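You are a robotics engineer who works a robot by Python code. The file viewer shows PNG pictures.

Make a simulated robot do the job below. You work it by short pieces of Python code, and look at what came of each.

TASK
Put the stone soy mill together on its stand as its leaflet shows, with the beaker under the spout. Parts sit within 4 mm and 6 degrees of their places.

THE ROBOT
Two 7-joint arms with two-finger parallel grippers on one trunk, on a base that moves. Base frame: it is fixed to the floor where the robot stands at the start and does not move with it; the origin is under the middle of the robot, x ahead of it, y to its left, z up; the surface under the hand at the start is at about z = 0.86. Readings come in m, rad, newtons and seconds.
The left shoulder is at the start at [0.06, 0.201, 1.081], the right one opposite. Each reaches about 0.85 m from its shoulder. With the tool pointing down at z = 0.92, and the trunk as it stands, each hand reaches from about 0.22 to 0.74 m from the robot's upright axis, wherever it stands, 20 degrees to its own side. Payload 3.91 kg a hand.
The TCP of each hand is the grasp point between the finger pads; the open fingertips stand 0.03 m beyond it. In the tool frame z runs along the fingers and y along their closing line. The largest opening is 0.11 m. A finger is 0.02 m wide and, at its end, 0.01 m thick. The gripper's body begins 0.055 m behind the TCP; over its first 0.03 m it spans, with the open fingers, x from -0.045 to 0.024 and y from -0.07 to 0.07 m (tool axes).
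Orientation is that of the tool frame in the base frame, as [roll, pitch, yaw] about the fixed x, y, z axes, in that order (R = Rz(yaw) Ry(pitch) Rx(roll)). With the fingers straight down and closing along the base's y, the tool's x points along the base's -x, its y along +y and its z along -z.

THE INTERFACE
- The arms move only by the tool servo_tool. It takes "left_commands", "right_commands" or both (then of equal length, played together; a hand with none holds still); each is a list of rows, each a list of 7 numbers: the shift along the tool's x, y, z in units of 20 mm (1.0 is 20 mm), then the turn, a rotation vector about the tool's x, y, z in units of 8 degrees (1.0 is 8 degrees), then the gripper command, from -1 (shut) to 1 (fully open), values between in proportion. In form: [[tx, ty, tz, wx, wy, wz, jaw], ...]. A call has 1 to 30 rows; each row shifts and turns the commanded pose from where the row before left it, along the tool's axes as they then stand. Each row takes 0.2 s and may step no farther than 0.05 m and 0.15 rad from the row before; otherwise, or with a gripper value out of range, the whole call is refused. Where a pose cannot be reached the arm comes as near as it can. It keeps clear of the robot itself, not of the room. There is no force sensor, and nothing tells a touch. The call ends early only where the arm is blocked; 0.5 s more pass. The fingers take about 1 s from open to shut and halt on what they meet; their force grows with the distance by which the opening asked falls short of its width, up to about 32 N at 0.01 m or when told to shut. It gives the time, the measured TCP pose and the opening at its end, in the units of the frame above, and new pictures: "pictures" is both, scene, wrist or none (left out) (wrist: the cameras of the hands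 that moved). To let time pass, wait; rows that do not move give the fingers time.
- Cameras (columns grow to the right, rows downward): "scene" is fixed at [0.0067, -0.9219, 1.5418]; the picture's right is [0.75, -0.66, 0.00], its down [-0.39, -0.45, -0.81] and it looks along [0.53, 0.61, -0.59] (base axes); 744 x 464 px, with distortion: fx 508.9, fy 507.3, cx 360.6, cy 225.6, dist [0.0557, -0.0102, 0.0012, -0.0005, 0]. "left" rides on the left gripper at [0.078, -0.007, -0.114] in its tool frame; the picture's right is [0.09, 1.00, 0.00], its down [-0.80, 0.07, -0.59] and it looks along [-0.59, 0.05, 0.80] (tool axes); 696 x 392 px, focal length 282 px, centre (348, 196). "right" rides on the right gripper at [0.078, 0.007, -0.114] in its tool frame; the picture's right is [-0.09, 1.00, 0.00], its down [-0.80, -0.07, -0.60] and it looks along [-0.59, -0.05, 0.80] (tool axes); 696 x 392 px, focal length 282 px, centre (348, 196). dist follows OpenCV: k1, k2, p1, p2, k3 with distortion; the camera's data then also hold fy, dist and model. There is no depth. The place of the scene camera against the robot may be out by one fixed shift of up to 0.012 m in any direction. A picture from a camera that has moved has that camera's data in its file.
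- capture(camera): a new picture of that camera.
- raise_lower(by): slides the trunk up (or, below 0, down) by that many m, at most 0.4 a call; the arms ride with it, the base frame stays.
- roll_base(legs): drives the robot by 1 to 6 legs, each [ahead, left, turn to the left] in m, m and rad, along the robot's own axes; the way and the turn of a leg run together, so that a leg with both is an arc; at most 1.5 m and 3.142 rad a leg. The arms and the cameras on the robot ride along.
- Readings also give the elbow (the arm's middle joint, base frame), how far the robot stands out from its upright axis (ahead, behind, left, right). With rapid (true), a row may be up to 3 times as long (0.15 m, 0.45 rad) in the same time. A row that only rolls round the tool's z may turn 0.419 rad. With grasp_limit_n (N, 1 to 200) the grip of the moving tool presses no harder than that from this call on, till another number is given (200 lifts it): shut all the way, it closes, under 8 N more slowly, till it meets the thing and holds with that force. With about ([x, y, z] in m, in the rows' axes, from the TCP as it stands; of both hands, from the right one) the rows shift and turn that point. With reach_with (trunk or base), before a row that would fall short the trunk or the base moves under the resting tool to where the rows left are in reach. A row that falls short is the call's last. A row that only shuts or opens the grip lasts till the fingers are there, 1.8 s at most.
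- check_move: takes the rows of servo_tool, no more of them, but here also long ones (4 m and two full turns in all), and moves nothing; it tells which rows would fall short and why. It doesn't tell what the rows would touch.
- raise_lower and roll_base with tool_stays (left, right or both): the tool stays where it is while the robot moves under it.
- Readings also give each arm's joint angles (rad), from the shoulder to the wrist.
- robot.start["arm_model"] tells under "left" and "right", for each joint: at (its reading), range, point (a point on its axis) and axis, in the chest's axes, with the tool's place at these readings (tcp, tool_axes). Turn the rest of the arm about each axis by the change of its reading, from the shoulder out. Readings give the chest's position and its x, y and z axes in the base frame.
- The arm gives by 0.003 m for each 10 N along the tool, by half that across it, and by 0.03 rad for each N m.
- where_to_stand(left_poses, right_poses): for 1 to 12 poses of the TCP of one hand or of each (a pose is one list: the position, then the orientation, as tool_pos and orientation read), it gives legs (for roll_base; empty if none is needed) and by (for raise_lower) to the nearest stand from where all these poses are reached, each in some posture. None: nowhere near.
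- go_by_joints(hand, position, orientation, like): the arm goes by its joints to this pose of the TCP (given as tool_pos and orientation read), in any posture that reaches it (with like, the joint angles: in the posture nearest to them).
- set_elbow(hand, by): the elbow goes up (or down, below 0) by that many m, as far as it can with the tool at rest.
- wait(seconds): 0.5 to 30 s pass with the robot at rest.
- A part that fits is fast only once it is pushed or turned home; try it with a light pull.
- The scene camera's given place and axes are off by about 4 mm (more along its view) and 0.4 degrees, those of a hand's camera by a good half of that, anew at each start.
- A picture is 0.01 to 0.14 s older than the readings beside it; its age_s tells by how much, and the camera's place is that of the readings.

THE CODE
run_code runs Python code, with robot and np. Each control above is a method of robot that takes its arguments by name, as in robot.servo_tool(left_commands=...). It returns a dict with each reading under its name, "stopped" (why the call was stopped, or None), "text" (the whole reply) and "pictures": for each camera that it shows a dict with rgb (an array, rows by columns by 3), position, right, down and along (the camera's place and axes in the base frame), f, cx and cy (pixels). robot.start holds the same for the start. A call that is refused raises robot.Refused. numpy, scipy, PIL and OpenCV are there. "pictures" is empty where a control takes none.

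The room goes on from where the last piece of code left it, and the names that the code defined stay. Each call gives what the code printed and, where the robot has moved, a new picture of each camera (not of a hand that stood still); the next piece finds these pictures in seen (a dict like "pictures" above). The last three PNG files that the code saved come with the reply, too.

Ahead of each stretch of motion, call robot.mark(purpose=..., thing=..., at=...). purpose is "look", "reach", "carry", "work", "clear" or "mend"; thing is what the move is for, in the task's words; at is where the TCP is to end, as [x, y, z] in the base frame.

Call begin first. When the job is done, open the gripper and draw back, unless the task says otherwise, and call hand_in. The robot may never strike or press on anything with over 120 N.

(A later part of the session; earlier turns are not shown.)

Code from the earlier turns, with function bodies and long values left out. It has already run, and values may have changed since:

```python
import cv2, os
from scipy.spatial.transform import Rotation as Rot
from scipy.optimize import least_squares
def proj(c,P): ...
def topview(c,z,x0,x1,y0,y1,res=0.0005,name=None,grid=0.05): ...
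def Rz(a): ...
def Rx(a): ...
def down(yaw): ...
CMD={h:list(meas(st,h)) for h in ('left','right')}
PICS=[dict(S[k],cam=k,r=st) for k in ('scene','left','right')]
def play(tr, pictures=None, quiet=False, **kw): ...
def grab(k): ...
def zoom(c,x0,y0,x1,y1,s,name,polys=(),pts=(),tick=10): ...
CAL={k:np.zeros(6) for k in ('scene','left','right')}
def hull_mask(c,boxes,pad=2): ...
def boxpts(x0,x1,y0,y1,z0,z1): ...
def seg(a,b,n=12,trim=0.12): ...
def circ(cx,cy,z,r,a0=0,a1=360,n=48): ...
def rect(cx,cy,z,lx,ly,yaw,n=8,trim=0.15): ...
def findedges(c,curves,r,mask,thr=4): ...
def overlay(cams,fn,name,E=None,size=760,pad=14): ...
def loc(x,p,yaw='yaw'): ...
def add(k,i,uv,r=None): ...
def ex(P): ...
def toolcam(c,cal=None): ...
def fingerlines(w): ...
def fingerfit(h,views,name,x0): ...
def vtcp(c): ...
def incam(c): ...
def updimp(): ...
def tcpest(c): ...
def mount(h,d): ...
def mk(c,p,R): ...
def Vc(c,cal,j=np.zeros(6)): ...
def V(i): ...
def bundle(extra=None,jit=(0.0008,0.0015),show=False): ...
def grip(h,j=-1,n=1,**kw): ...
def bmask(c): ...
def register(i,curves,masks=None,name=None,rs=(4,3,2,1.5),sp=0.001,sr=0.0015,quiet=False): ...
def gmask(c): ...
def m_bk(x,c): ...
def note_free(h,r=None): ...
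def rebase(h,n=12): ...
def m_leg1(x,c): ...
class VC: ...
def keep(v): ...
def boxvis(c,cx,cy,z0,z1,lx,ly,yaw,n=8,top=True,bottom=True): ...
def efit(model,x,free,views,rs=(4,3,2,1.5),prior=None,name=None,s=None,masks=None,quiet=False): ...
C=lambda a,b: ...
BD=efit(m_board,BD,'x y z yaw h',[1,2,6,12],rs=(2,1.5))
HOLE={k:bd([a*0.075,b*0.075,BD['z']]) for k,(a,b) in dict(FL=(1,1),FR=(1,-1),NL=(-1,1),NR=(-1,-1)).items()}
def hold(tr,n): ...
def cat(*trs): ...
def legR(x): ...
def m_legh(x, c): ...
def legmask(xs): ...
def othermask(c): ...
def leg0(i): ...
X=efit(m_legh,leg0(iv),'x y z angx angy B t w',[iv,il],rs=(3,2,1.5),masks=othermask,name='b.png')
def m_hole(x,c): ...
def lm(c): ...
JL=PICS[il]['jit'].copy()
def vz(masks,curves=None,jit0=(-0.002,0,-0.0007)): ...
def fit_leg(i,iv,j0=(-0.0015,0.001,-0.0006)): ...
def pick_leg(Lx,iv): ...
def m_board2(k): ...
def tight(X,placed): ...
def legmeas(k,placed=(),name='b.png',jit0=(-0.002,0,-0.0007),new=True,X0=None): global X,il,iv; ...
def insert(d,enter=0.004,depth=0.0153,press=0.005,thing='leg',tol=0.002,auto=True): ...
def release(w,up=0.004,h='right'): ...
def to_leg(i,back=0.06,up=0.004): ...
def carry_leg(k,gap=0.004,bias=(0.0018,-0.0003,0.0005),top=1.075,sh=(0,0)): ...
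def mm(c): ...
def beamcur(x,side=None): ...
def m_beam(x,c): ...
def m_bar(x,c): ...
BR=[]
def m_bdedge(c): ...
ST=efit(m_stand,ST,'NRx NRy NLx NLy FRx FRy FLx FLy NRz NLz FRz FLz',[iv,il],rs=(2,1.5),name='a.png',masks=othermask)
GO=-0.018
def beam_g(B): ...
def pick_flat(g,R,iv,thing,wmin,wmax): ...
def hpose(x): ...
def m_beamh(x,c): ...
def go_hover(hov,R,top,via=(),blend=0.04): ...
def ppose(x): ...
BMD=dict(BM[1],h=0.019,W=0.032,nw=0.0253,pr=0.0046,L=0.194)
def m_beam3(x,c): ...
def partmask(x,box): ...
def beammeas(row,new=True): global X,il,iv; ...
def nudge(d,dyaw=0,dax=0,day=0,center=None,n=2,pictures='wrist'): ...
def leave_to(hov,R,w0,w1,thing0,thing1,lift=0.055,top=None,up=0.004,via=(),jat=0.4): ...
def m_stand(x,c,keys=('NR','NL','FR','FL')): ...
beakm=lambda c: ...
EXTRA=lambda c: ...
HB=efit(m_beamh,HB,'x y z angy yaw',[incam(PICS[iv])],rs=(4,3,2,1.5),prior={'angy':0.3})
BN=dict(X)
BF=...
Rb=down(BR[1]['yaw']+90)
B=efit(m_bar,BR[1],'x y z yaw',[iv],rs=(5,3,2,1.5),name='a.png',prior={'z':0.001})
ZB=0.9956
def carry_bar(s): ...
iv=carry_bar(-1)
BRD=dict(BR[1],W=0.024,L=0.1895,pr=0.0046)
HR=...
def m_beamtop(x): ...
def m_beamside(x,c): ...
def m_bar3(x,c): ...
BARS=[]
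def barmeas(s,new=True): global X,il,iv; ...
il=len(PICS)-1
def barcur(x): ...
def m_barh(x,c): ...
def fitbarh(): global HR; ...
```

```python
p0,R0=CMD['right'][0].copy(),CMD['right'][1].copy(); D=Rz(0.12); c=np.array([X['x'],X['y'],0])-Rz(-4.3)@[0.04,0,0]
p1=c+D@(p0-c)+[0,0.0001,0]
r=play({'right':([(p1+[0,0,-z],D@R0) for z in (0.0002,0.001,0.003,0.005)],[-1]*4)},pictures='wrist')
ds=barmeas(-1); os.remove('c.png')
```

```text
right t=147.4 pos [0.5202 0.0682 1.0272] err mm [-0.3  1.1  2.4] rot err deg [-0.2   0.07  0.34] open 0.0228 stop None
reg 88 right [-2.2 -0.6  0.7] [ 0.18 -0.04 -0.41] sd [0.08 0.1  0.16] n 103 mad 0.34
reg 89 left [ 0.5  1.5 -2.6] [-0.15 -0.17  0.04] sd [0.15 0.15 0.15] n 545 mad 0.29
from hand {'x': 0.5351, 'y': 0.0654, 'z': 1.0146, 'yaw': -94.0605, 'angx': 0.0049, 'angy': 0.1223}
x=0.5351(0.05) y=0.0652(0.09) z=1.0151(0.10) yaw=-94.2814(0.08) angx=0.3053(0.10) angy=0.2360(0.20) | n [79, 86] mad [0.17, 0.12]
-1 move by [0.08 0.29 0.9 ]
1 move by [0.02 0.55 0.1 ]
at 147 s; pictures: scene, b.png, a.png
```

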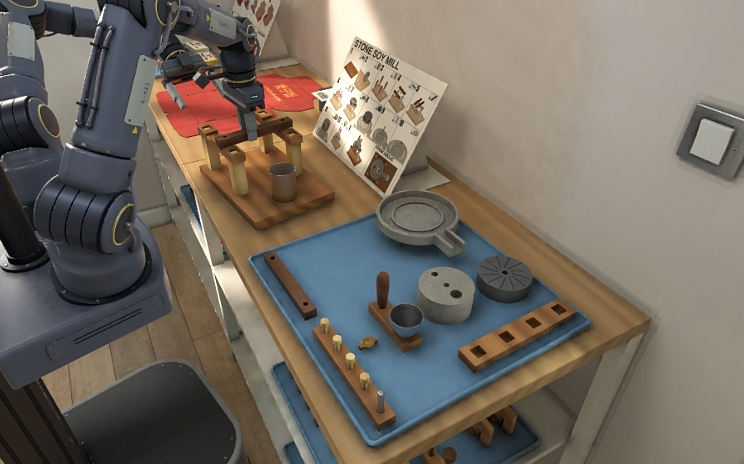

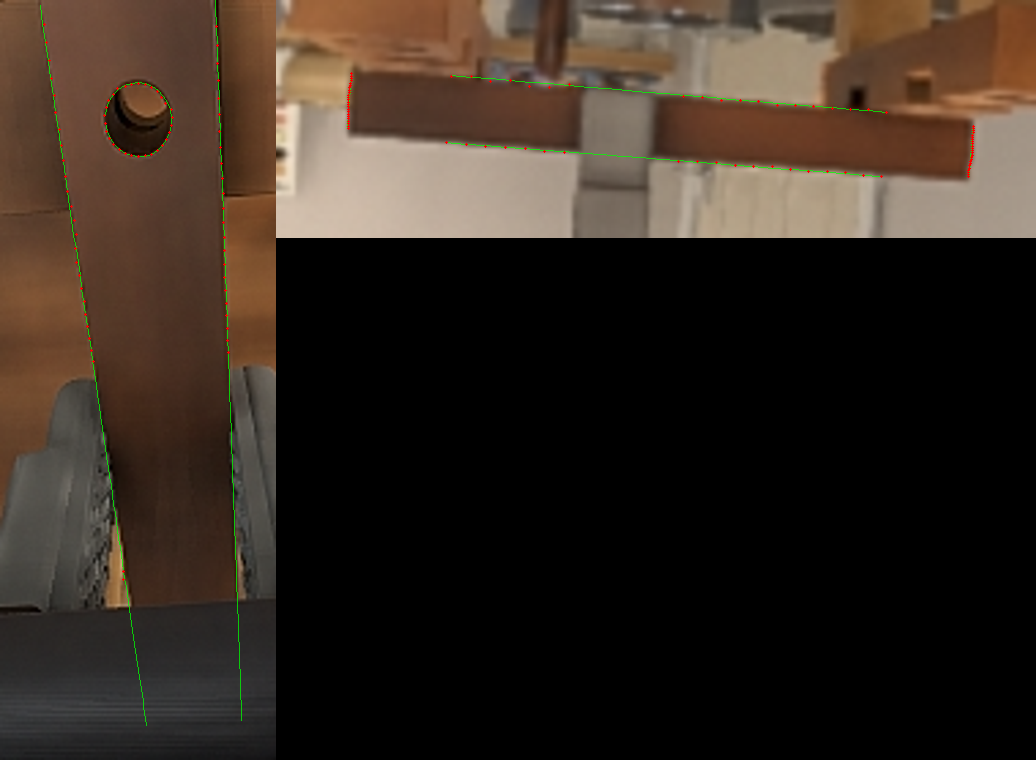

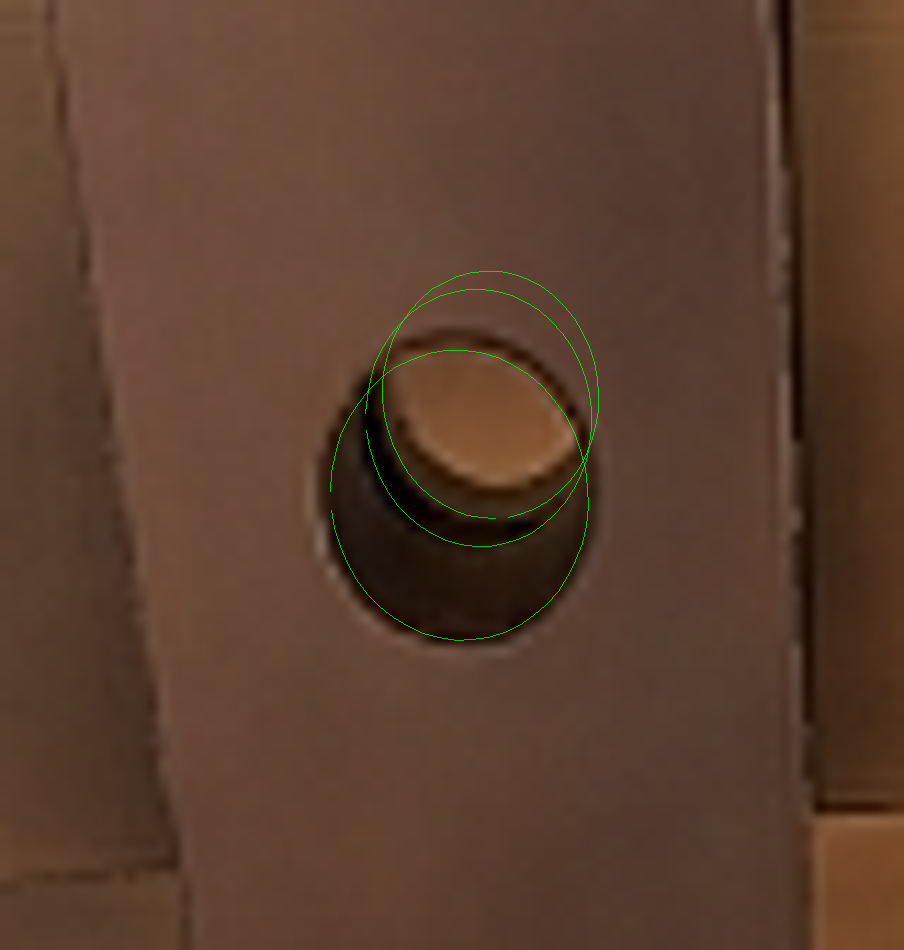

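```python
p0,R0=CMD['right'][0].copy(),CMD['right'][1].copy(); d=np.array([0,0.0006,0])
robot.mark(purpose='carry',thing='cross bar',at=(p0+[0,0,-0.005]).tolist())
r=play({'right':([(p0+[0,0,0.004],R0),(p0+d+[0,0,0.0045],R0),(p0+d+[0,0,0.0035],R0),(p0+d+[0,0,0.0015],R0),(p0+d+[0,0,-0.0005],R0)],[-1]*5)},pictures='wrist')
ds=barmeas(-1); os.remove('c.png')
```

```text
right t=148.7 pos [0.5193 0.0688 1.027 ] err mm [-1.2  1.1  2.7] rot err deg [0.27 0.15 0.17] open 0.0228 stop None
reg 90 right [-1.3 -1.   0.6] [ 0.12 -0.03 -0.33] sd [0.08 0.09 0.16] n 103 mad 0.34
reg 91 left [ 0.5  1.1 -2.8] [-0.14 -0.19  0.02] sd [0.14 0.15 0.14] n 548 mad 0.26
from hand {'x': 0.5354, 'y': 0.0664, 'z': 1.0145, 'yaw': -94.0806, 'angx': -0.0981, 'angy': 0.3835}
x=0.5354(0.05) y=0.0661(0.10) z=1.0149(0.11) yaw=-94.3297(0.09) angx=0.1317(0.11) angy=0.4444(0.20) | n [80, 84] mad [0.21, 0.13]
-1 move by [-0.18 -0.81  0.87]
1 move by [-0.23 -0.42  0.52]
at 149 s; pictures: scene, b.png, a.png
```

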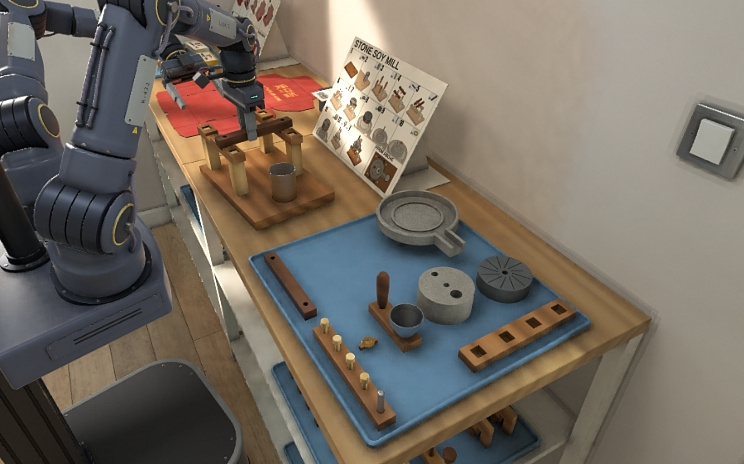

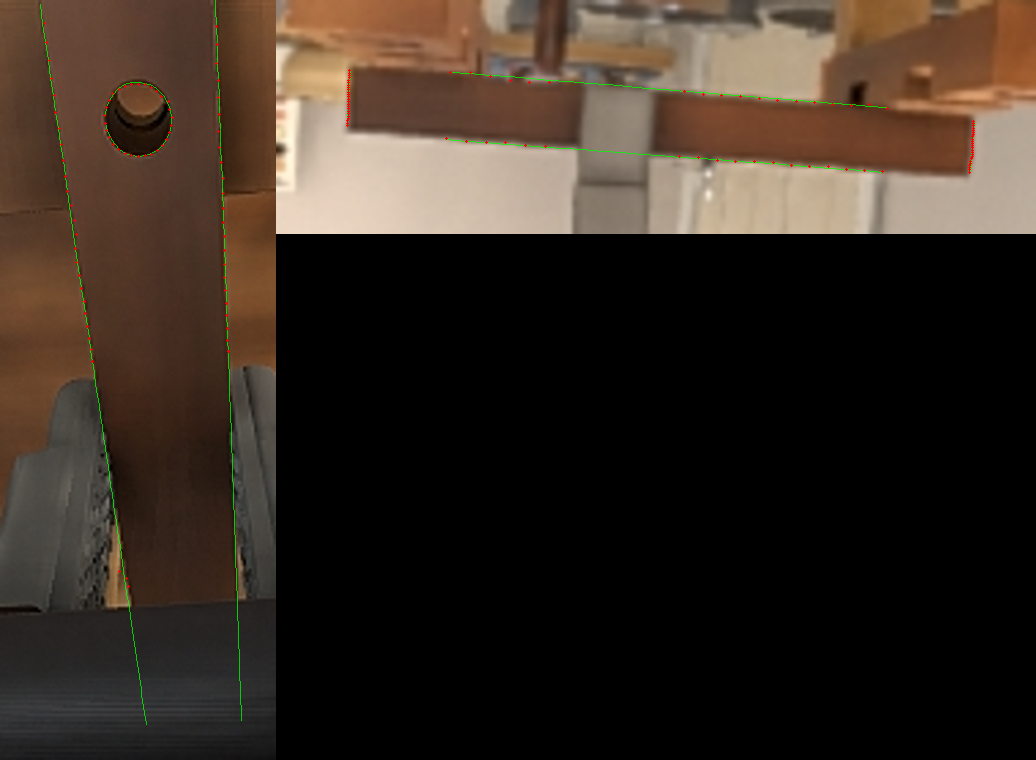

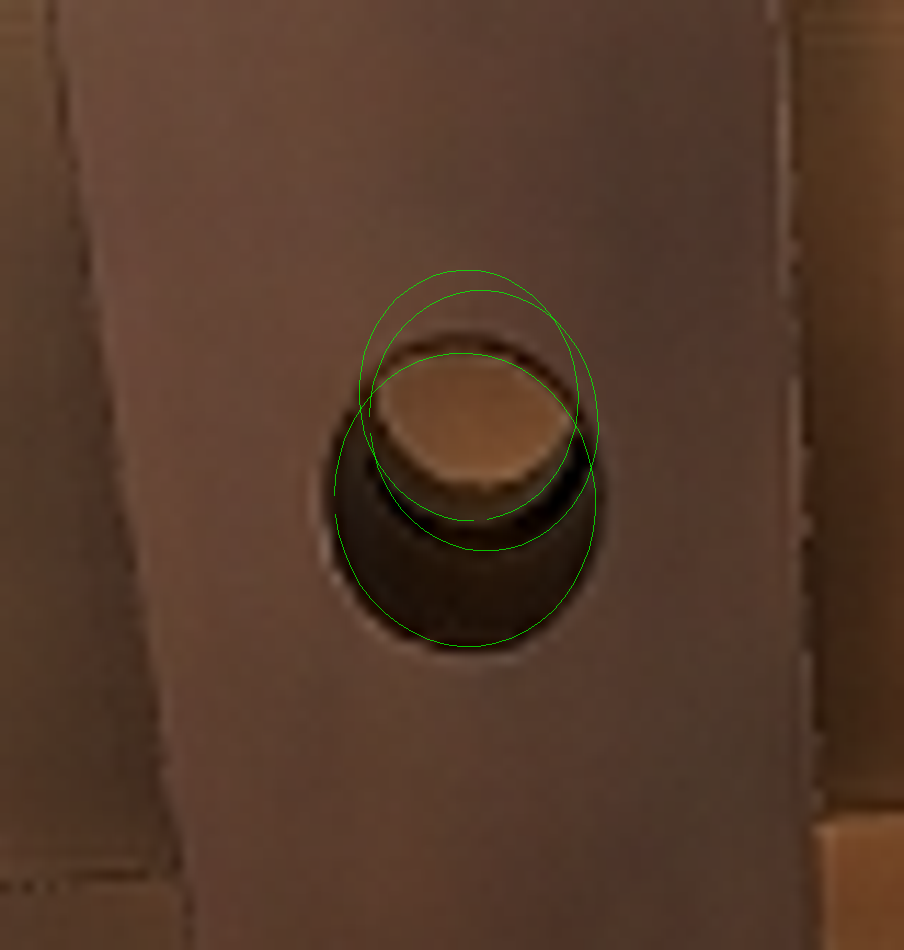

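```python
def jointfit(model,x,free,views,masks,rs=(2.5,2,1.5),prior=None,name=None,sp=0.002,sr=0.004):
    # model(x,c,i) -> curves ; camera poses of the views are free too
    x=dict(x); free=free.split(); x00=dict(x); sca=np.array([1.0 if ('yaw' in k or 'ang' in k) else 0.001 for k in free]); js=np.r_[[sp]*3,[sr]*3]
    J={i:PICS[i].get('jit',np.zeros(6)).copy() for i in views}; nf=len(free); npr=nf+6*len(views)+len(prior or {})
    cam=lambda i,j:Vc(PICS[i],CAL[PICS[i]['cam']],j)
    def rho(z):
        o=np.stack([np.log1p(z),1/(1+z),-1/(1+z)**2]); o[0,-npr:]=z[-npr:];o[1,-npr:]=1;o[2,-npr:]=0; return o
    for r in rs:
        VC.mode='rec';VC.store=[];E={}
        for i in views:
            c=cam(i,J[i]); groups=model(x,c,i); g=gmask(c); parts=[findedges(c,cur,r,(g|m) if m is not None else g) for cur,m in [(cu,mf(c) if mf else None) for cu,mf in groups]]
            E[i]=[np.concatenate([p[k] for p in parts]) for k in range(4)]
        def f(v,raw=False):
            y=dict(x,**{k:x[k]+a*b for k,a,b in zip(free,v,sca)}); o=[]; VC.mode='play';VC.k=0
            for n_,i in enumerate(views):
                c=cam(i,v[nf+6*n_:nf+6*n_+6]*js); e,n,ok,w=E[i]
                d=((proj(c,np.concatenate([p for cur,_ in model(y,c,i) for p in cur]))-e)*n).sum(1); o.append(d[ok] if raw else (d*w)[ok]/0.3)
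            if raw: return o
            o+=[v[:nf]*0.01,v[nf:]]
            if prior: o.append(np.array([(y[k]-x00[k])/sd for k,sd in prior.items()]))
            return np.concatenate(o)
        so=least_squares(f,np.r_[np.zeros(nf),np.concatenate([J[i]/js for i in views])],loss=rho); res=f(so.x,True); VC.mode='free'
        x.update({k:x[k]+a*b for k,a,b in zip(free,so.x,sca)}); J={i:so.x[nf+6*n_:nf+6*n_+6]*js for n_,i in enumerate(views)}
    for i in views: PICS[i]['jit']=J[i]; print(' view',i,(J[i][:3]*1e3).round(1),np.degrees(J[i][3:]).round(2))
    sd=np.sqrt(np.abs(np.diag(np.linalg.pinv(so.jac.T@so.jac))))
    print(' '.join('%s=%.4f(%.2f)'%(k,x[k],q) for k,q in zip(free,sd)),'| n',[len(a) for a in res],'mad',[round(float(np.median(np.abs(a))),2) for a in res])
    if name:
        cams=[dict(V(i),_i=i) for i in views]; overlay(cams,lambda c:[p for cur,_ in model(x,c,c['_i']) for p in cur],name,[E[i] for i in views])
    return x
def sub(x,p): return dict(x=x[p+'x'],y=x[p+'y'],z=x[p+'z'],yaw=x[p+'yaw'],angx=x.get(p+'angx',0),angy=x.get(p+'angy',0))
def pre(p,d): return {p+k:d[k] for k in ('x','y','z','yaw','angx','angy')}
def beamcur(x,side=None):
    L,W,nw=x['L'],x['W'],x['nw']; o=[]
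    for s in (1,-1):
        o+=rect(0,s*0.075,0,x['h'],x['h'],0,8,0.15)
        o.append(seg([-W/2,s*L/2,0],[W/2,s*L/2,0],12))
        for e in (1,-1): o.append(seg([-W/2,s*0.035+e*nw/2,0],[W/2,s*0.035+e*nw/2,0],12))
        o.append(circ(0,s*0.035,-x['nd'],x['pr'],n=20))
        for a,b in ((-L/2,-0.035-nw/2),(-0.035+nw/2,0.035-nw/2),(0.035+nw/2,L/2)): o.append(seg([s*W/2,a,0],[s*W/2,b,0],16))
    return o
bmk=lambda b:partmask(b,(-.016,.016,-.097,.097,-.02,0)); rmk=lambda b:partmask(b,(-.012,.012,-.095,.095,-.02,0))
legm=lambda c:hull_mask(c,[HOLE[k]+boxpts(-.014,.014,-.014,.014,0,0.089)@Rz(BD['yaw']).T for k in HOLE],2)
def mj(x,c,i):
    n,f=sub(x,'N'),sub(x,'F'); top=lambda c:bmk(n)(c)|bmk(f)(c)|(rmk(sub(x,'B'))(c) if i==iv else 0)
    g=[(m_bdedge(c),lambda c:top(c)|legm(c)|beakm(c)),(m_stand(ST,c,('FL','FR')),lambda c:top(c)|beakm(c))]
    bm=(rmk(sub(x,'B')) if i==iv else None)
    g+=[(m_beamtop(f),bm)]
    if i in (81,iv): g+=[(m_beamtop(n),bm)]
    if i==iv: g+=[(m_bar3(sub(x,'B'),c),None)]
    return g
xj=jointfit(mj,{**pre('N',BN),**pre('F',BF),**pre('B',X)},'Nx Ny Nyaw Fx Fy Fyaw Bx By Bz Byaw',[75,79,81,iv],None,name='a.png',prior={'Bz':0.0004})
n,f,b=sub(xj,'N'),sub(xj,'F'),sub(xj,'B'); o,R=ppose(b)
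for e,k in ((-1,n),(1,f)): print(e,(loc(k,[0,-0.035,ZB])-(o+R@[0,e*0.075,-0.02]))*1e3)
```

```text
view 75 [ 0.1 -1.2 -0.8] [ 0.11 -0.14 -0.27]
 view 79 [-0.5 -0.8 -0.6] [ 0.08 -0.17 -0.27]
 view 81 [-0.3 -0.5 -1. ] [ 0.09 -0.08 -0.28]
 view 90 [-1.8 -1.   1.3] [ 0.16 -0.16 -0.02]
Nx=0.4627(0.13) Ny=0.1061(0.12) Nyaw=-4.1421(0.04) Fx=0.6125(0.09) Fy=0.0951(0.05) Fyaw=-4.8309(0.05) Bx=0.5352(0.16) By=0.0662(0.17) Bz=1.0147(0.24) Byaw=-93.9674(0.10) | n [313, 284, 348, 354] mad [0.17, 0.14, 0.19, 0.28]
-1 [-0.2605 -0.3278  1.0239]
1 [-0.5363 -0.9746  0.6792]
at 149 s; pictures: a.png
```

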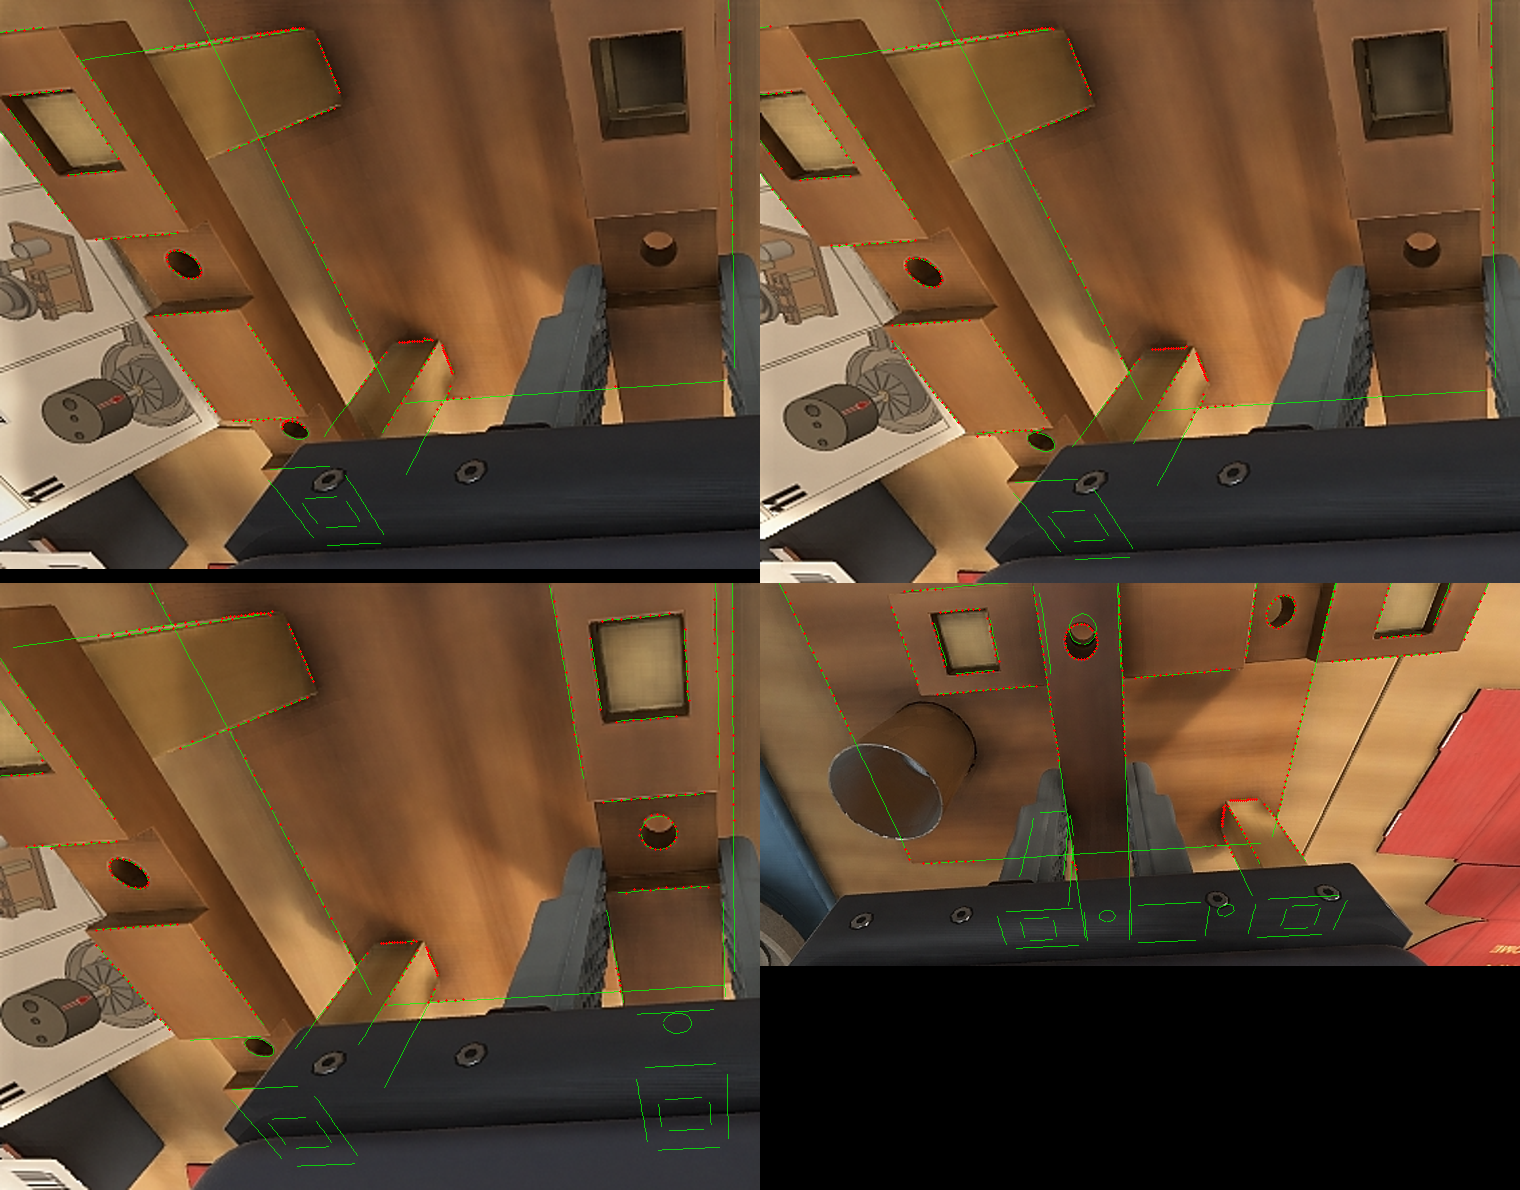

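```python
BN.update(x=xj['Nx'],y=xj['Ny'],yaw=xj['Nyaw']); BF.update(x=xj['Fx'],y=xj['Fy'],yaw=xj['Fyaw'])
def thru(i,s,name=None,zb=None):
    c=V(i); p,R=vtcp(c); o,Rh=hpose(HR); h0=p+R@(o+Rh@[0,-0.075,0])
    a=efit(lambda x,c:[circ(x['x'],x['y'],h0[2],0.0049,n=40)],dict(x=h0[0],y=h0[1]),'x y',[i],rs=(2,1.5),quiet=True)
    t=loc(BN,[0,s*0.035,0])
    m=lambda x,c:[circ(x['x'],x['y'],ZB-0.02,0.0049,-55,45,24)]
    b=efit(m,dict(x=t[0],y=t[1]),'x y',[i],rs=(2,1.5,1),name=name,quiet=True)
    print(i,'hole-to-hole move',round((b['x']-a['x'])*1e3,2),round((b['y']-a['y'])*1e3,2),' beam hole vs model',round((b['x']-t[0])*1e3,2),round((b['y']-t[1])*1e3,2))
for i,nm in ((86,'a.png'),(88,'b.png'),(90,'c.png')): thru(i,-1,nm)
for i in (86,88,90):
    p,R=vtcp(V(i)); print(i,np.degrees(Rot.from_matrix(R@down(-4.2).T).as_rotvec()))
```

```text
86 hole-to-hole move 0.38 -0.15  beam hole vs model 0.41 -0.2
88 hole-to-hole move 0.27 0.36  beam hole vs model 0.36 -0.19
90 hole-to-hole move -0.01 -0.57  beam hole vs model 0.07 -0.42
86 [ 0.0677 -0.1094 -0.252 ]
88 [ 0.1216 -0.0138  0.269 ]
90 [ 0.4243 -0.0629  0.5586]
at 149 s; pictures: a.png, b.png, c.png
```

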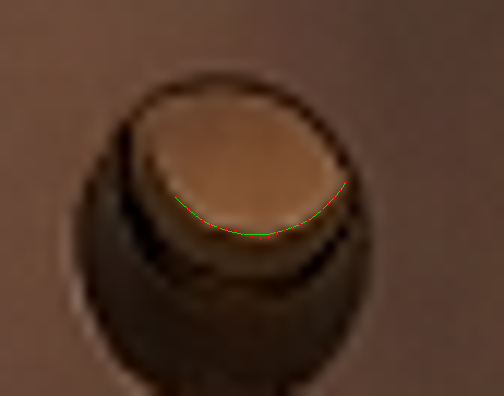

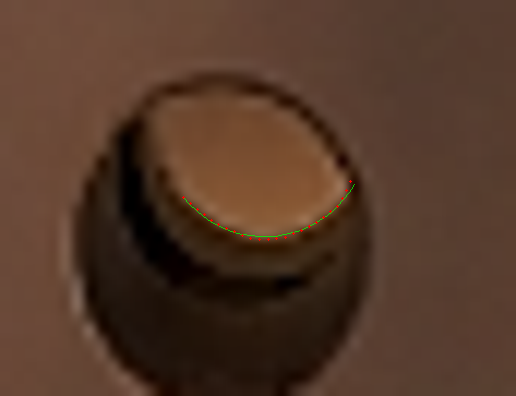

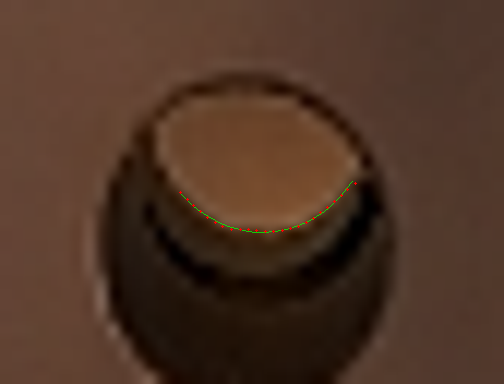

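```python
def barmeas(s,new=True):
    global iv,il,X
    if new: iv=len(PICS)-1; assert PICS[iv]['cam']=='right'
    PICS[iv]['jit']=np.array([-0.0015,-0.0005,0.0005,0,0,0])
    def X0():
        p,R=vtcp(V(iv)); o,Rh=hpose(HR); e=Rot.from_matrix(R@Rh).as_euler('ZXY',degrees=True); q=p+R@o
        return dict(x=q[0],y=q[1],z=q[2],yaw=e[0],angx=e[1],angy=e[2])
    def bars(c):
        m=rmk(X0())(c)
        for b in BARS: m=m|rmk(b)(c)
        return m
    register(iv,lambda c:m_beamtop(BN),bars,sp=0.002,sr=0.002,rs=(5,3,2),quiet=True)
    b0=X0(); bars=lambda c:np.max([rmk(b)(c) for b in BARS+[b0]],0)
    top=lambda c:bmk(BN)(c)|bmk(BF)(c)|bars(c)
    jointfit(lambda x,c,i:[(m_bdedge(c),lambda c:top(c)|legm(c)|beakm(c)),(m_stand(ST,c,('FL','FR')),lambda c:top(c)|beakm(c)),(m_beamtop(BN),bars)],{},'',[iv],None,rs=(2,1.5))
    X=X0(); o,R=ppose(X); ds=[]; print({k:round(float(v),4) for k,v in X.items()})
    for e,k in ((-1,BN),(1,BF)):
        d=loc(k,[0,s*0.035,ZB])-(o+R@[0,e*0.075,-0.02]); ds.append(d); print(e,'move by',(d*1e3).round(2))
    thru(iv,s,'a.png'); return ds
for i in (86,88,90):
    iv=i; barmeas(-1,new=False)
p0,R0=CMD['right'][0].copy(),CMD['right'][1].copy(); D=Rz(-0.15)
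r=play({'right':([(p0+[0,0,0.004],R0),(p0+[0,-0.0005,0.0055],D@R0),(p0+[0,-0.0005,0.0045],D@R0)],[-1]*3)},pictures='wrist')
ds=barmeas(-1)
```

```text
view 86 [-1.7 -0.1  0.2] [ 0.2  -0.1  -0.06]
 | n [278] mad [0.31]
{'x': 0.5345, 'y': 0.0653, 'z': 1.017, 'yaw': -94.2643, 'angx': 0.1622, 'angy': 0.2262}
-1 move by [ 0.42  0.23 -1.19]
1 move by [ 0.2   0.36 -1.62]
86 hole-to-hole move 0.53 -0.08  beam hole vs model 0.09 -0.38
 view 88 [-2.6 -0.2  1. ] [ 0.13 -0.21 -0.15]
 | n [275] mad [0.34]
{'x': 0.5347, 'y': 0.0658, 'z': 1.015, 'yaw': -93.7983, 'angx': 0.1739, 'angy': 0.0807}
-1 move by [0.25 0.41 0.79]
1 move by [-0.06 -0.68  0.34]
88 hole-to-hole move 0.39 0.32  beam hole vs model 0.11 -0.13
 view 90 [-1.8 -1.   1.3] [ 0.16 -0.16 -0.02]
 | n [274] mad [0.3]
{'x': 0.535, 'y': 0.0665, 'z': 1.0152, 'yaw': -93.7719, 'angx': 0.0327, 'angy': 0.4273}
-1 move by [-0.05 -0.3   0.45]
1 move by [-0.36 -1.46  0.36]
90 hole-to-hole move -0.01 -0.57  beam hole vs model 0.07 -0.42
right t=149.7 pos [0.519  0.067  1.0283] err mm [-1.5 -0.2 -0.5] rot err deg [-0.14  0.07  0.32] open 0.0228 stop None
 view 92 [-2.7  0.   0.7] [ 0.23 -0.08 -0.01]
 | n [278] mad [0.27]
{'x': 0.534, 'y': 0.0656, 'z': 1.0154, 'yaw': -93.7419, 'angx': 0.0568, 'angy': 0.1419}
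-1 move by [1.02 0.65 0.31]
1 move by [ 0.71 -0.58  0.16]
92 hole-to-hole move 1.09 0.32  beam hole vs model 0.07 -0.41
at 150 s; pictures: scene, a.png
```

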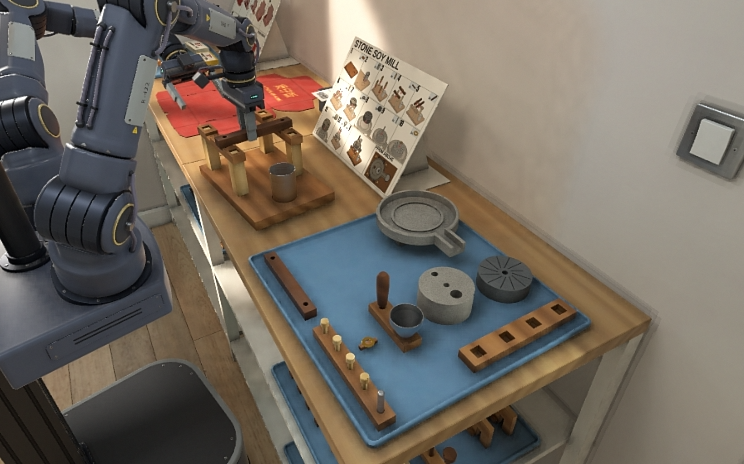

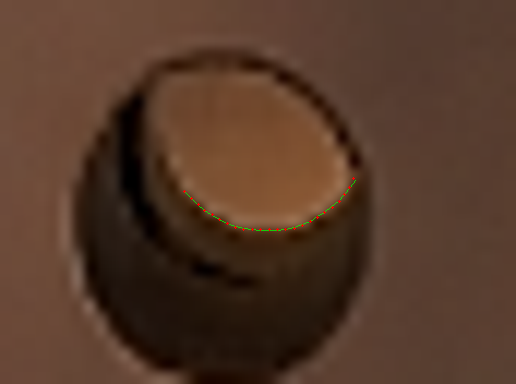

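```python
p0,R0=CMD['right'][0].copy(),CMD['right'][1].copy(); D=Rz(-0.18)
r=play({'right':([(p0+[0.0005,0.0001,0.0015],D@R0),(p0+[0.0005,0.0001,0.0008],D@R0)],[-1]*2)},pictures='wrist')
ds=barmeas(-1)
```

```text
right t=150.2 pos [0.5193 0.0676 1.0303] err mm [-1.7  0.3  0.7] rot err deg [-0.14  0.18 -0.01] open 0.0228 stop None
 view 93 [-1.9 -0.2  0.5] [ 0.13 -0.23 -0.03]
 | n [277] mad [0.34]
{'x': 0.5346, 'y': 0.0657, 'z': 1.0165, 'yaw': -94.2916, 'angx': 0.0752, 'angy': 0.069}
-1 move by [ 0.35 -0.14 -0.8 ]
1 move by [ 0.14  0.06 -1.  ]
93 hole-to-hole move 0.49 -0.29  beam hole vs model 0.12 -0.2
at 150 s; pictures: scene, a.png
```

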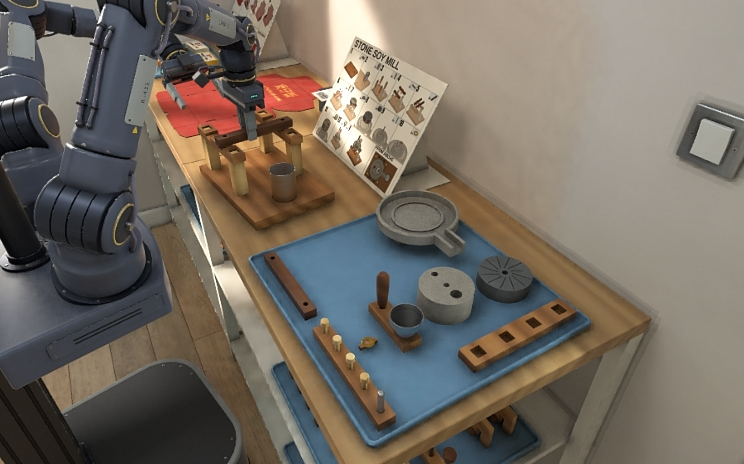

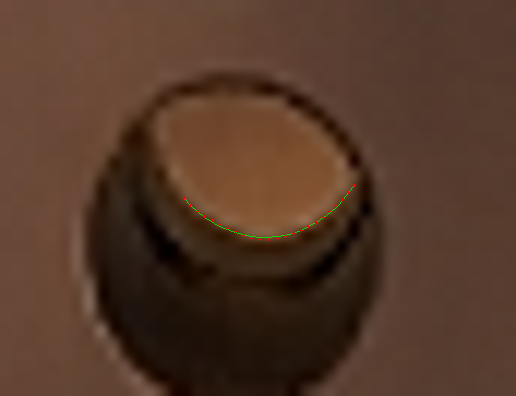

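```python
p0,R0=CMD['right'][0].copy(),CMD['right'][1].copy()
r=play({'right':([(p0+[0,0,-z],R0) for z in (0.001,0.0025,0.0045)],[-1]*3)},pictures='wrist')
ds=barmeas(-1)
```

```text
right t=151.0 pos [0.5191 0.0681 1.0281] err mm [-1.9  0.8  3. ] rot err deg [0.16 0.1  0.04] open 0.0228 stop None
 view 94 [-1.2 -1.1  0.5] [ 0.09 -0.12 -0.06]
 | n [275] mad [0.28]
{'x': 0.5349, 'y': 0.0659, 'z': 1.0152, 'yaw': -94.2424, 'angx': 0.0112, 'angy': 0.2847}
-1 move by [-0.   -0.31  0.43]
1 move by [-0.23 -0.24  0.41]
94 hole-to-hole move 0.04 -0.64  beam hole vs model 0.05 -0.45
at 151 s; pictures: scene, a.png
```

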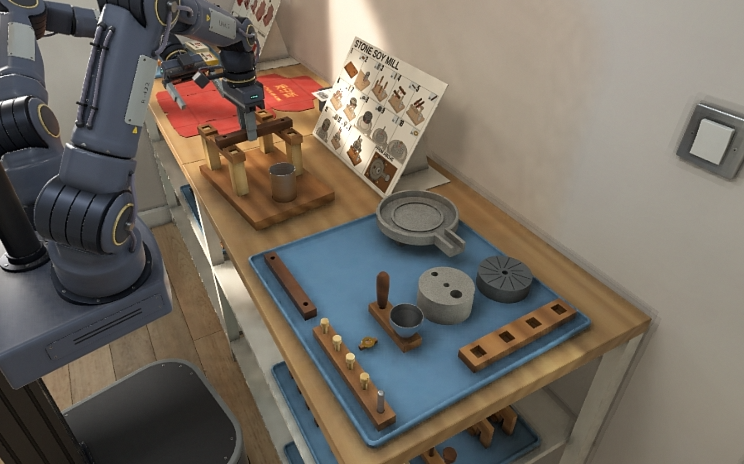

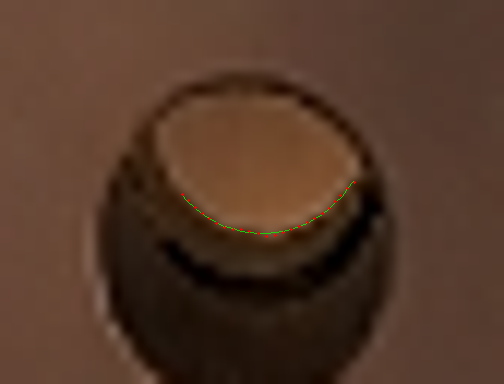

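```python
c=V(iv)
topview(c,ZB,0.44,0.49,0.035,0.175,0.0001,'a.png',grid=0)
def m_n(x,c):
    b=dict(BN); o=[seg([-0.014,0.035+x['c']+e*x['nw']/2,0],[0.014,0.035+x['c']+e*x['nw']/2,0],30,0) for e in (1,-1)]
    return [loc(b,p)+[0,0,ZB] for p in o]
for i in (84,86,93,94): efit(m_n,dict(c=0,nw=0.025),'c nw',[i],rs=(2,1.5))
def m_n2(x,c):
    o,R=hpose(HB); return [o+p@R.T for p in [seg([-0.014,-0.035+x['c']+e*x['nw']/2,0],[0.014,-0.035+x['c']+e*x['nw']/2,0],30,0) for e in (1,-1)]]
efit(m_n2,dict(c=0,nw=0.025),'c nw',[incam(PICS[75])],rs=(2,1.5),name='b.png')
cl=grab('left'); zoom(V(cl),240,150,420,210,8,'c.png')
```

```text
c=-0.0001(0.03) nw=0.0254(0.05) | n [50] mad [0.12]
c=0.0001(0.03) nw=0.0256(0.06) | n [45] mad [0.13]
c=0.0002(0.03) nw=0.0255(0.06) | n [44] mad [0.14]
c=0.0001(0.03) nw=0.0256(0.06) | n [44] mad [0.13]
c=-0.0003(0.05) nw=0.0249(0.10) | n [55] mad [0.27]
at 151 s; pictures: a.png, b.png, c.png
```

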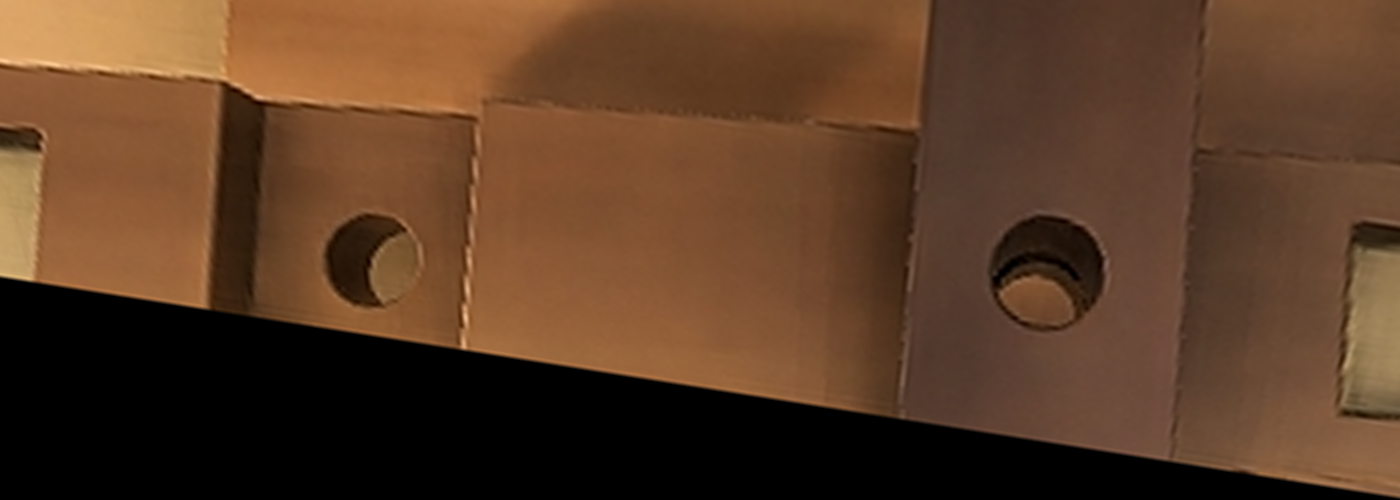

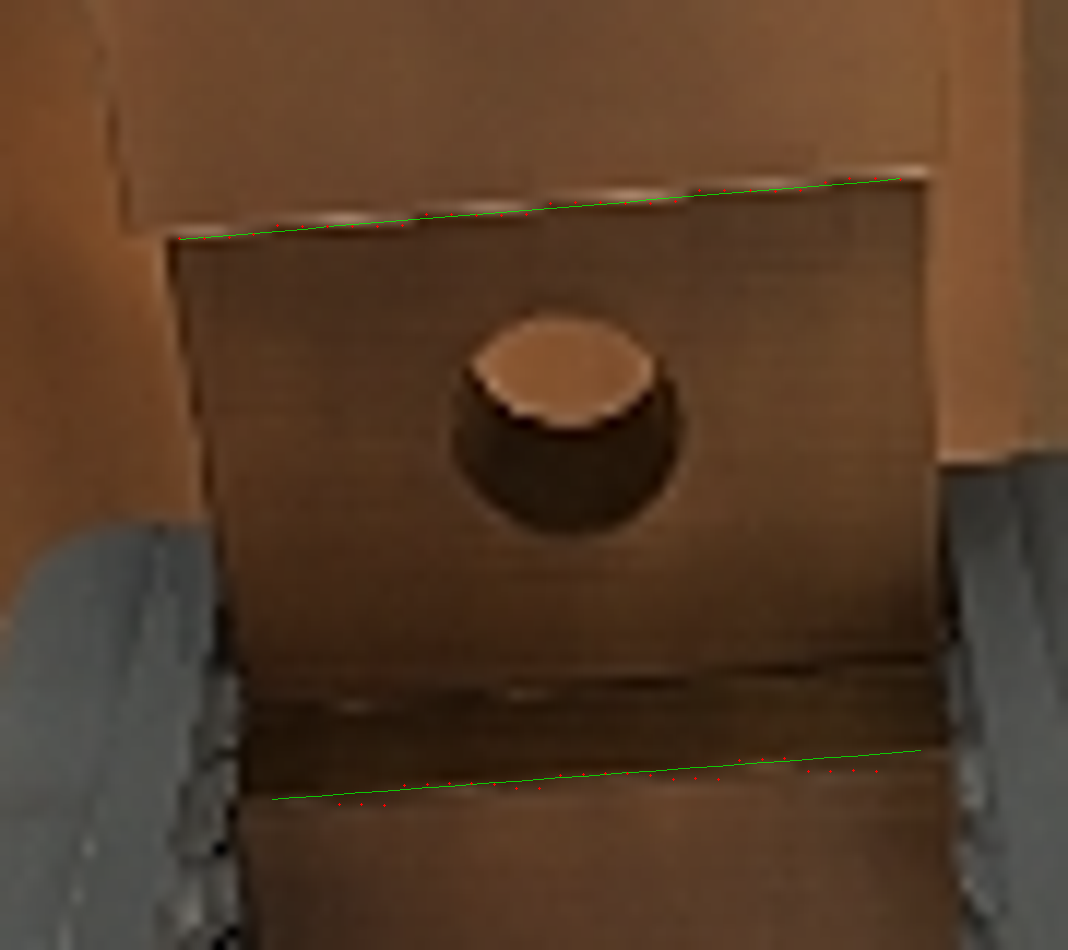

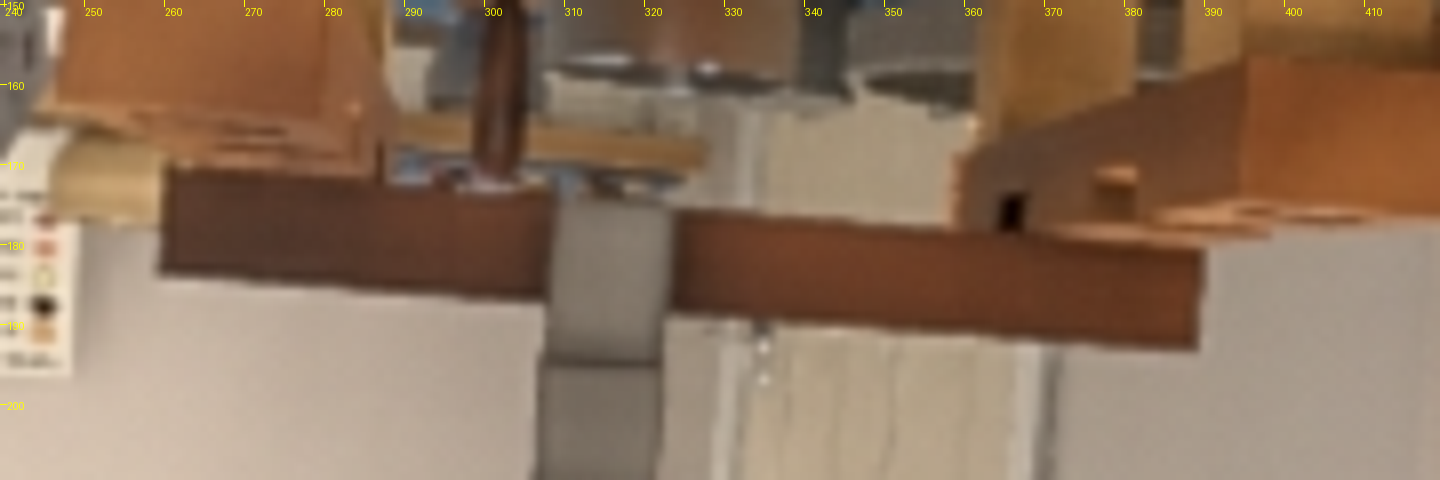

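```python
def rollpose(p0,R0,piv,ang,yaw,d):
    D=Rz(yaw)@Rx(ang)@Rz(-yaw); return (piv+D@(p0-piv)+Rz(yaw)@np.array(d),D@R0)
p0,R0=CMD['right'][0].copy(),CMD['right'][1].copy(); piv=p0+Rz(-4.2)@[0,0.012,-0.0335]
robot.mark(purpose='work',thing='cross bar',at=(p0+[0,0,-0.005]).tolist())
seq=[(1.5,(0,0,0.002)),(3,(0,0,0.002)),(3,(0,-0.0005,0.002)),(3,(0,-0.001,0.001)),(2.5,(0,-0.001,-0.001))]
r=play({'right':([rollpose(p0,R0,piv,a,-4.2,d) for a,d in seq],[-1]*len(seq))},pictures='wrist')
ds=barmeas(-1); cl=grab('left'); zoom(V(cl),240,150,420,210,8,'c.png')
```

```text
right t=152.3 pos [0.5185 0.0667 1.0277] err mm [-2.3  1.8  4.2] rot err deg [ 0.46  0.08 -0.02] open 0.0228 stop None
 view 96 [-2.  -0.7  0.5] [ 0.26 -0.14 -0.05]
 | n [278] mad [0.28]
{'x': 0.5347, 'y': 0.0648, 'z': 1.0146, 'yaw': -94.2839, 'angx': 0.0044, 'angy': 3.3007}
-1 move by [ 0.13 -0.29  1.01]
1 move by [-0.09 -0.11  1.  ]
96 hole-to-hole move 0.16 0.37  beam hole vs model 0.04 -0.43
at 152 s; pictures: scene, a.png, c.png
```

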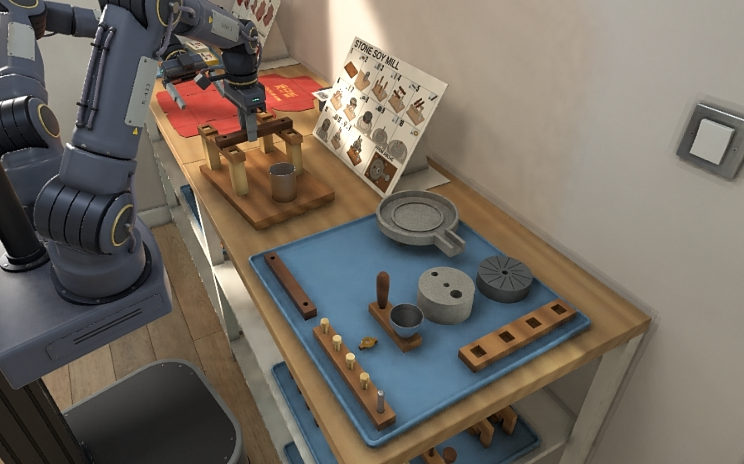

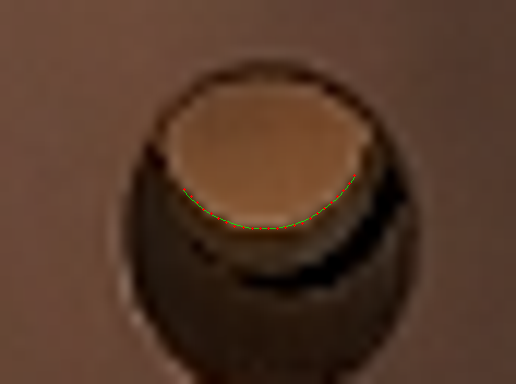

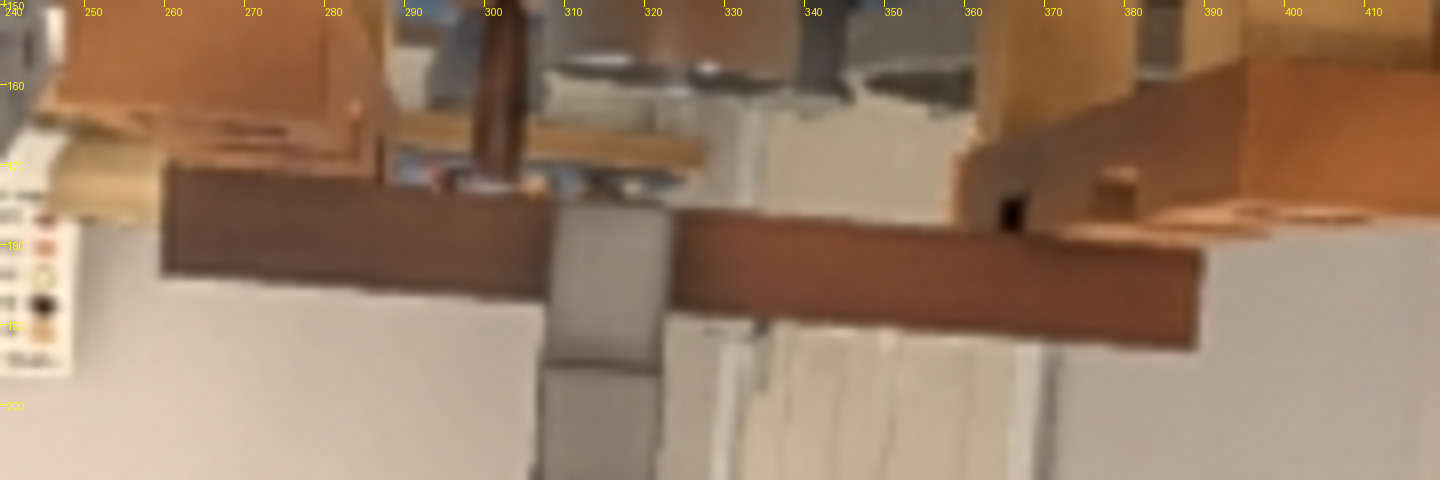

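```python
seq=[(2.8,(0,-0.001,0.002)),(2.8,(0,-0.0013,0.003)),(2.8,(0,-0.0013,0.003))]
r=play({'right':([rollpose(p0,R0,piv,a,-4.2,d) for a,d in seq],[-1]*len(seq))},pictures='wrist')
ds=barmeas(-1)
```

```text
right t=152.9 pos [0.5179 0.065  1.0272] err mm [-2.9  0.6 -0.3] rot err deg [ 0.16  0.11 -0.02] open 0.0228 stop None
 view 98 [-1.   0.5 -0.2] [-0.23 -0.27 -0.06]
 | n [276] mad [0.34]
{'x': 0.5346, 'y': 0.0643, 'z': 1.0132, 'yaw': -94.3211, 'angx': 0.1113, 'angy': 2.7969}
-1 move by [0.2  0.35 2.56]
1 move by [-0.01  0.63  2.27]
98 hole-to-hole move 0.28 1.14  beam hole vs model 0.04 -0.14
at 153 s; pictures: scene, a.png
```

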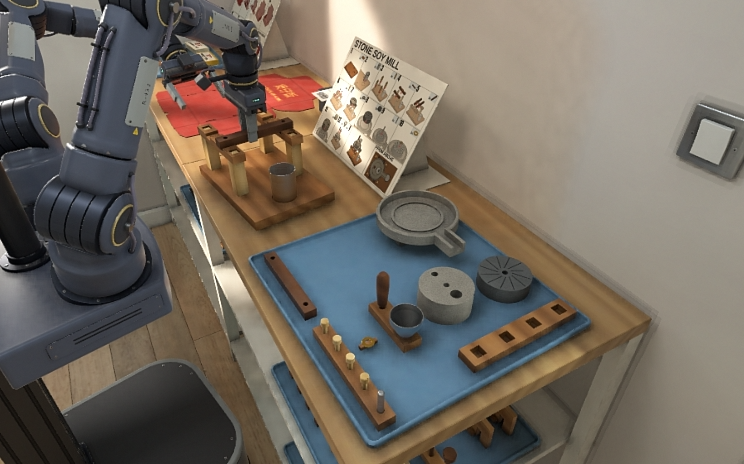

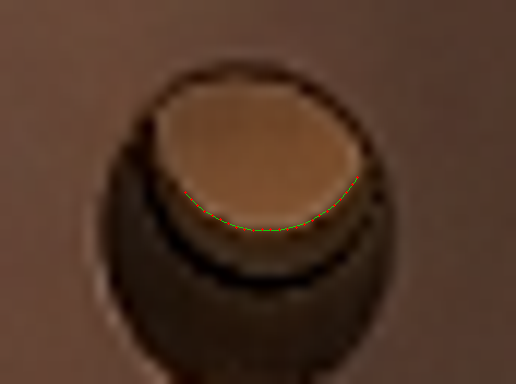

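```python
seq=[(2.2,(0,-0.0012,0.001)),(1.4,(0,-0.0011,-0.0012)),(0.6,(0,-0.0011,-0.0035)),(0,(0,-0.0011,-0.0055)),(0,(0,-0.0011,-0.0085))]
r=play({'right':([rollpose(p0,R0,piv,a,-4.2,d) for a,d in seq],[-1]*len(seq))},pictures='wrist')
ds=barmeas(-1); cl=grab('left'); zoom(V(cl),240,150,420,210,8,'c.png')
```

```text
right t=154.3 pos [0.5182 0.0664 1.0202] err mm [-2.7  0.1  3.6] rot err deg [ 0.08 -0.12 -0.07] open 0.0228 stop None
 view 99 [-1.6  0.5  0.5] [ 0.1  -0.08  0.01]
 | n [276] mad [0.35]
{'x': 0.5343, 'y': 0.0649, 'z': 1.0072, 'yaw': -94.2792, 'angx': 0.1016, 'angy': 0.2227}
-1 move by [0.63 0.65 8.5 ]
1 move by [0.41 0.82 8.24]
99 hole-to-hole move 0.61 0.41  beam hole vs model 0.02 -0.4
at 154 s; pictures: scene, right, a.png, c.png
```

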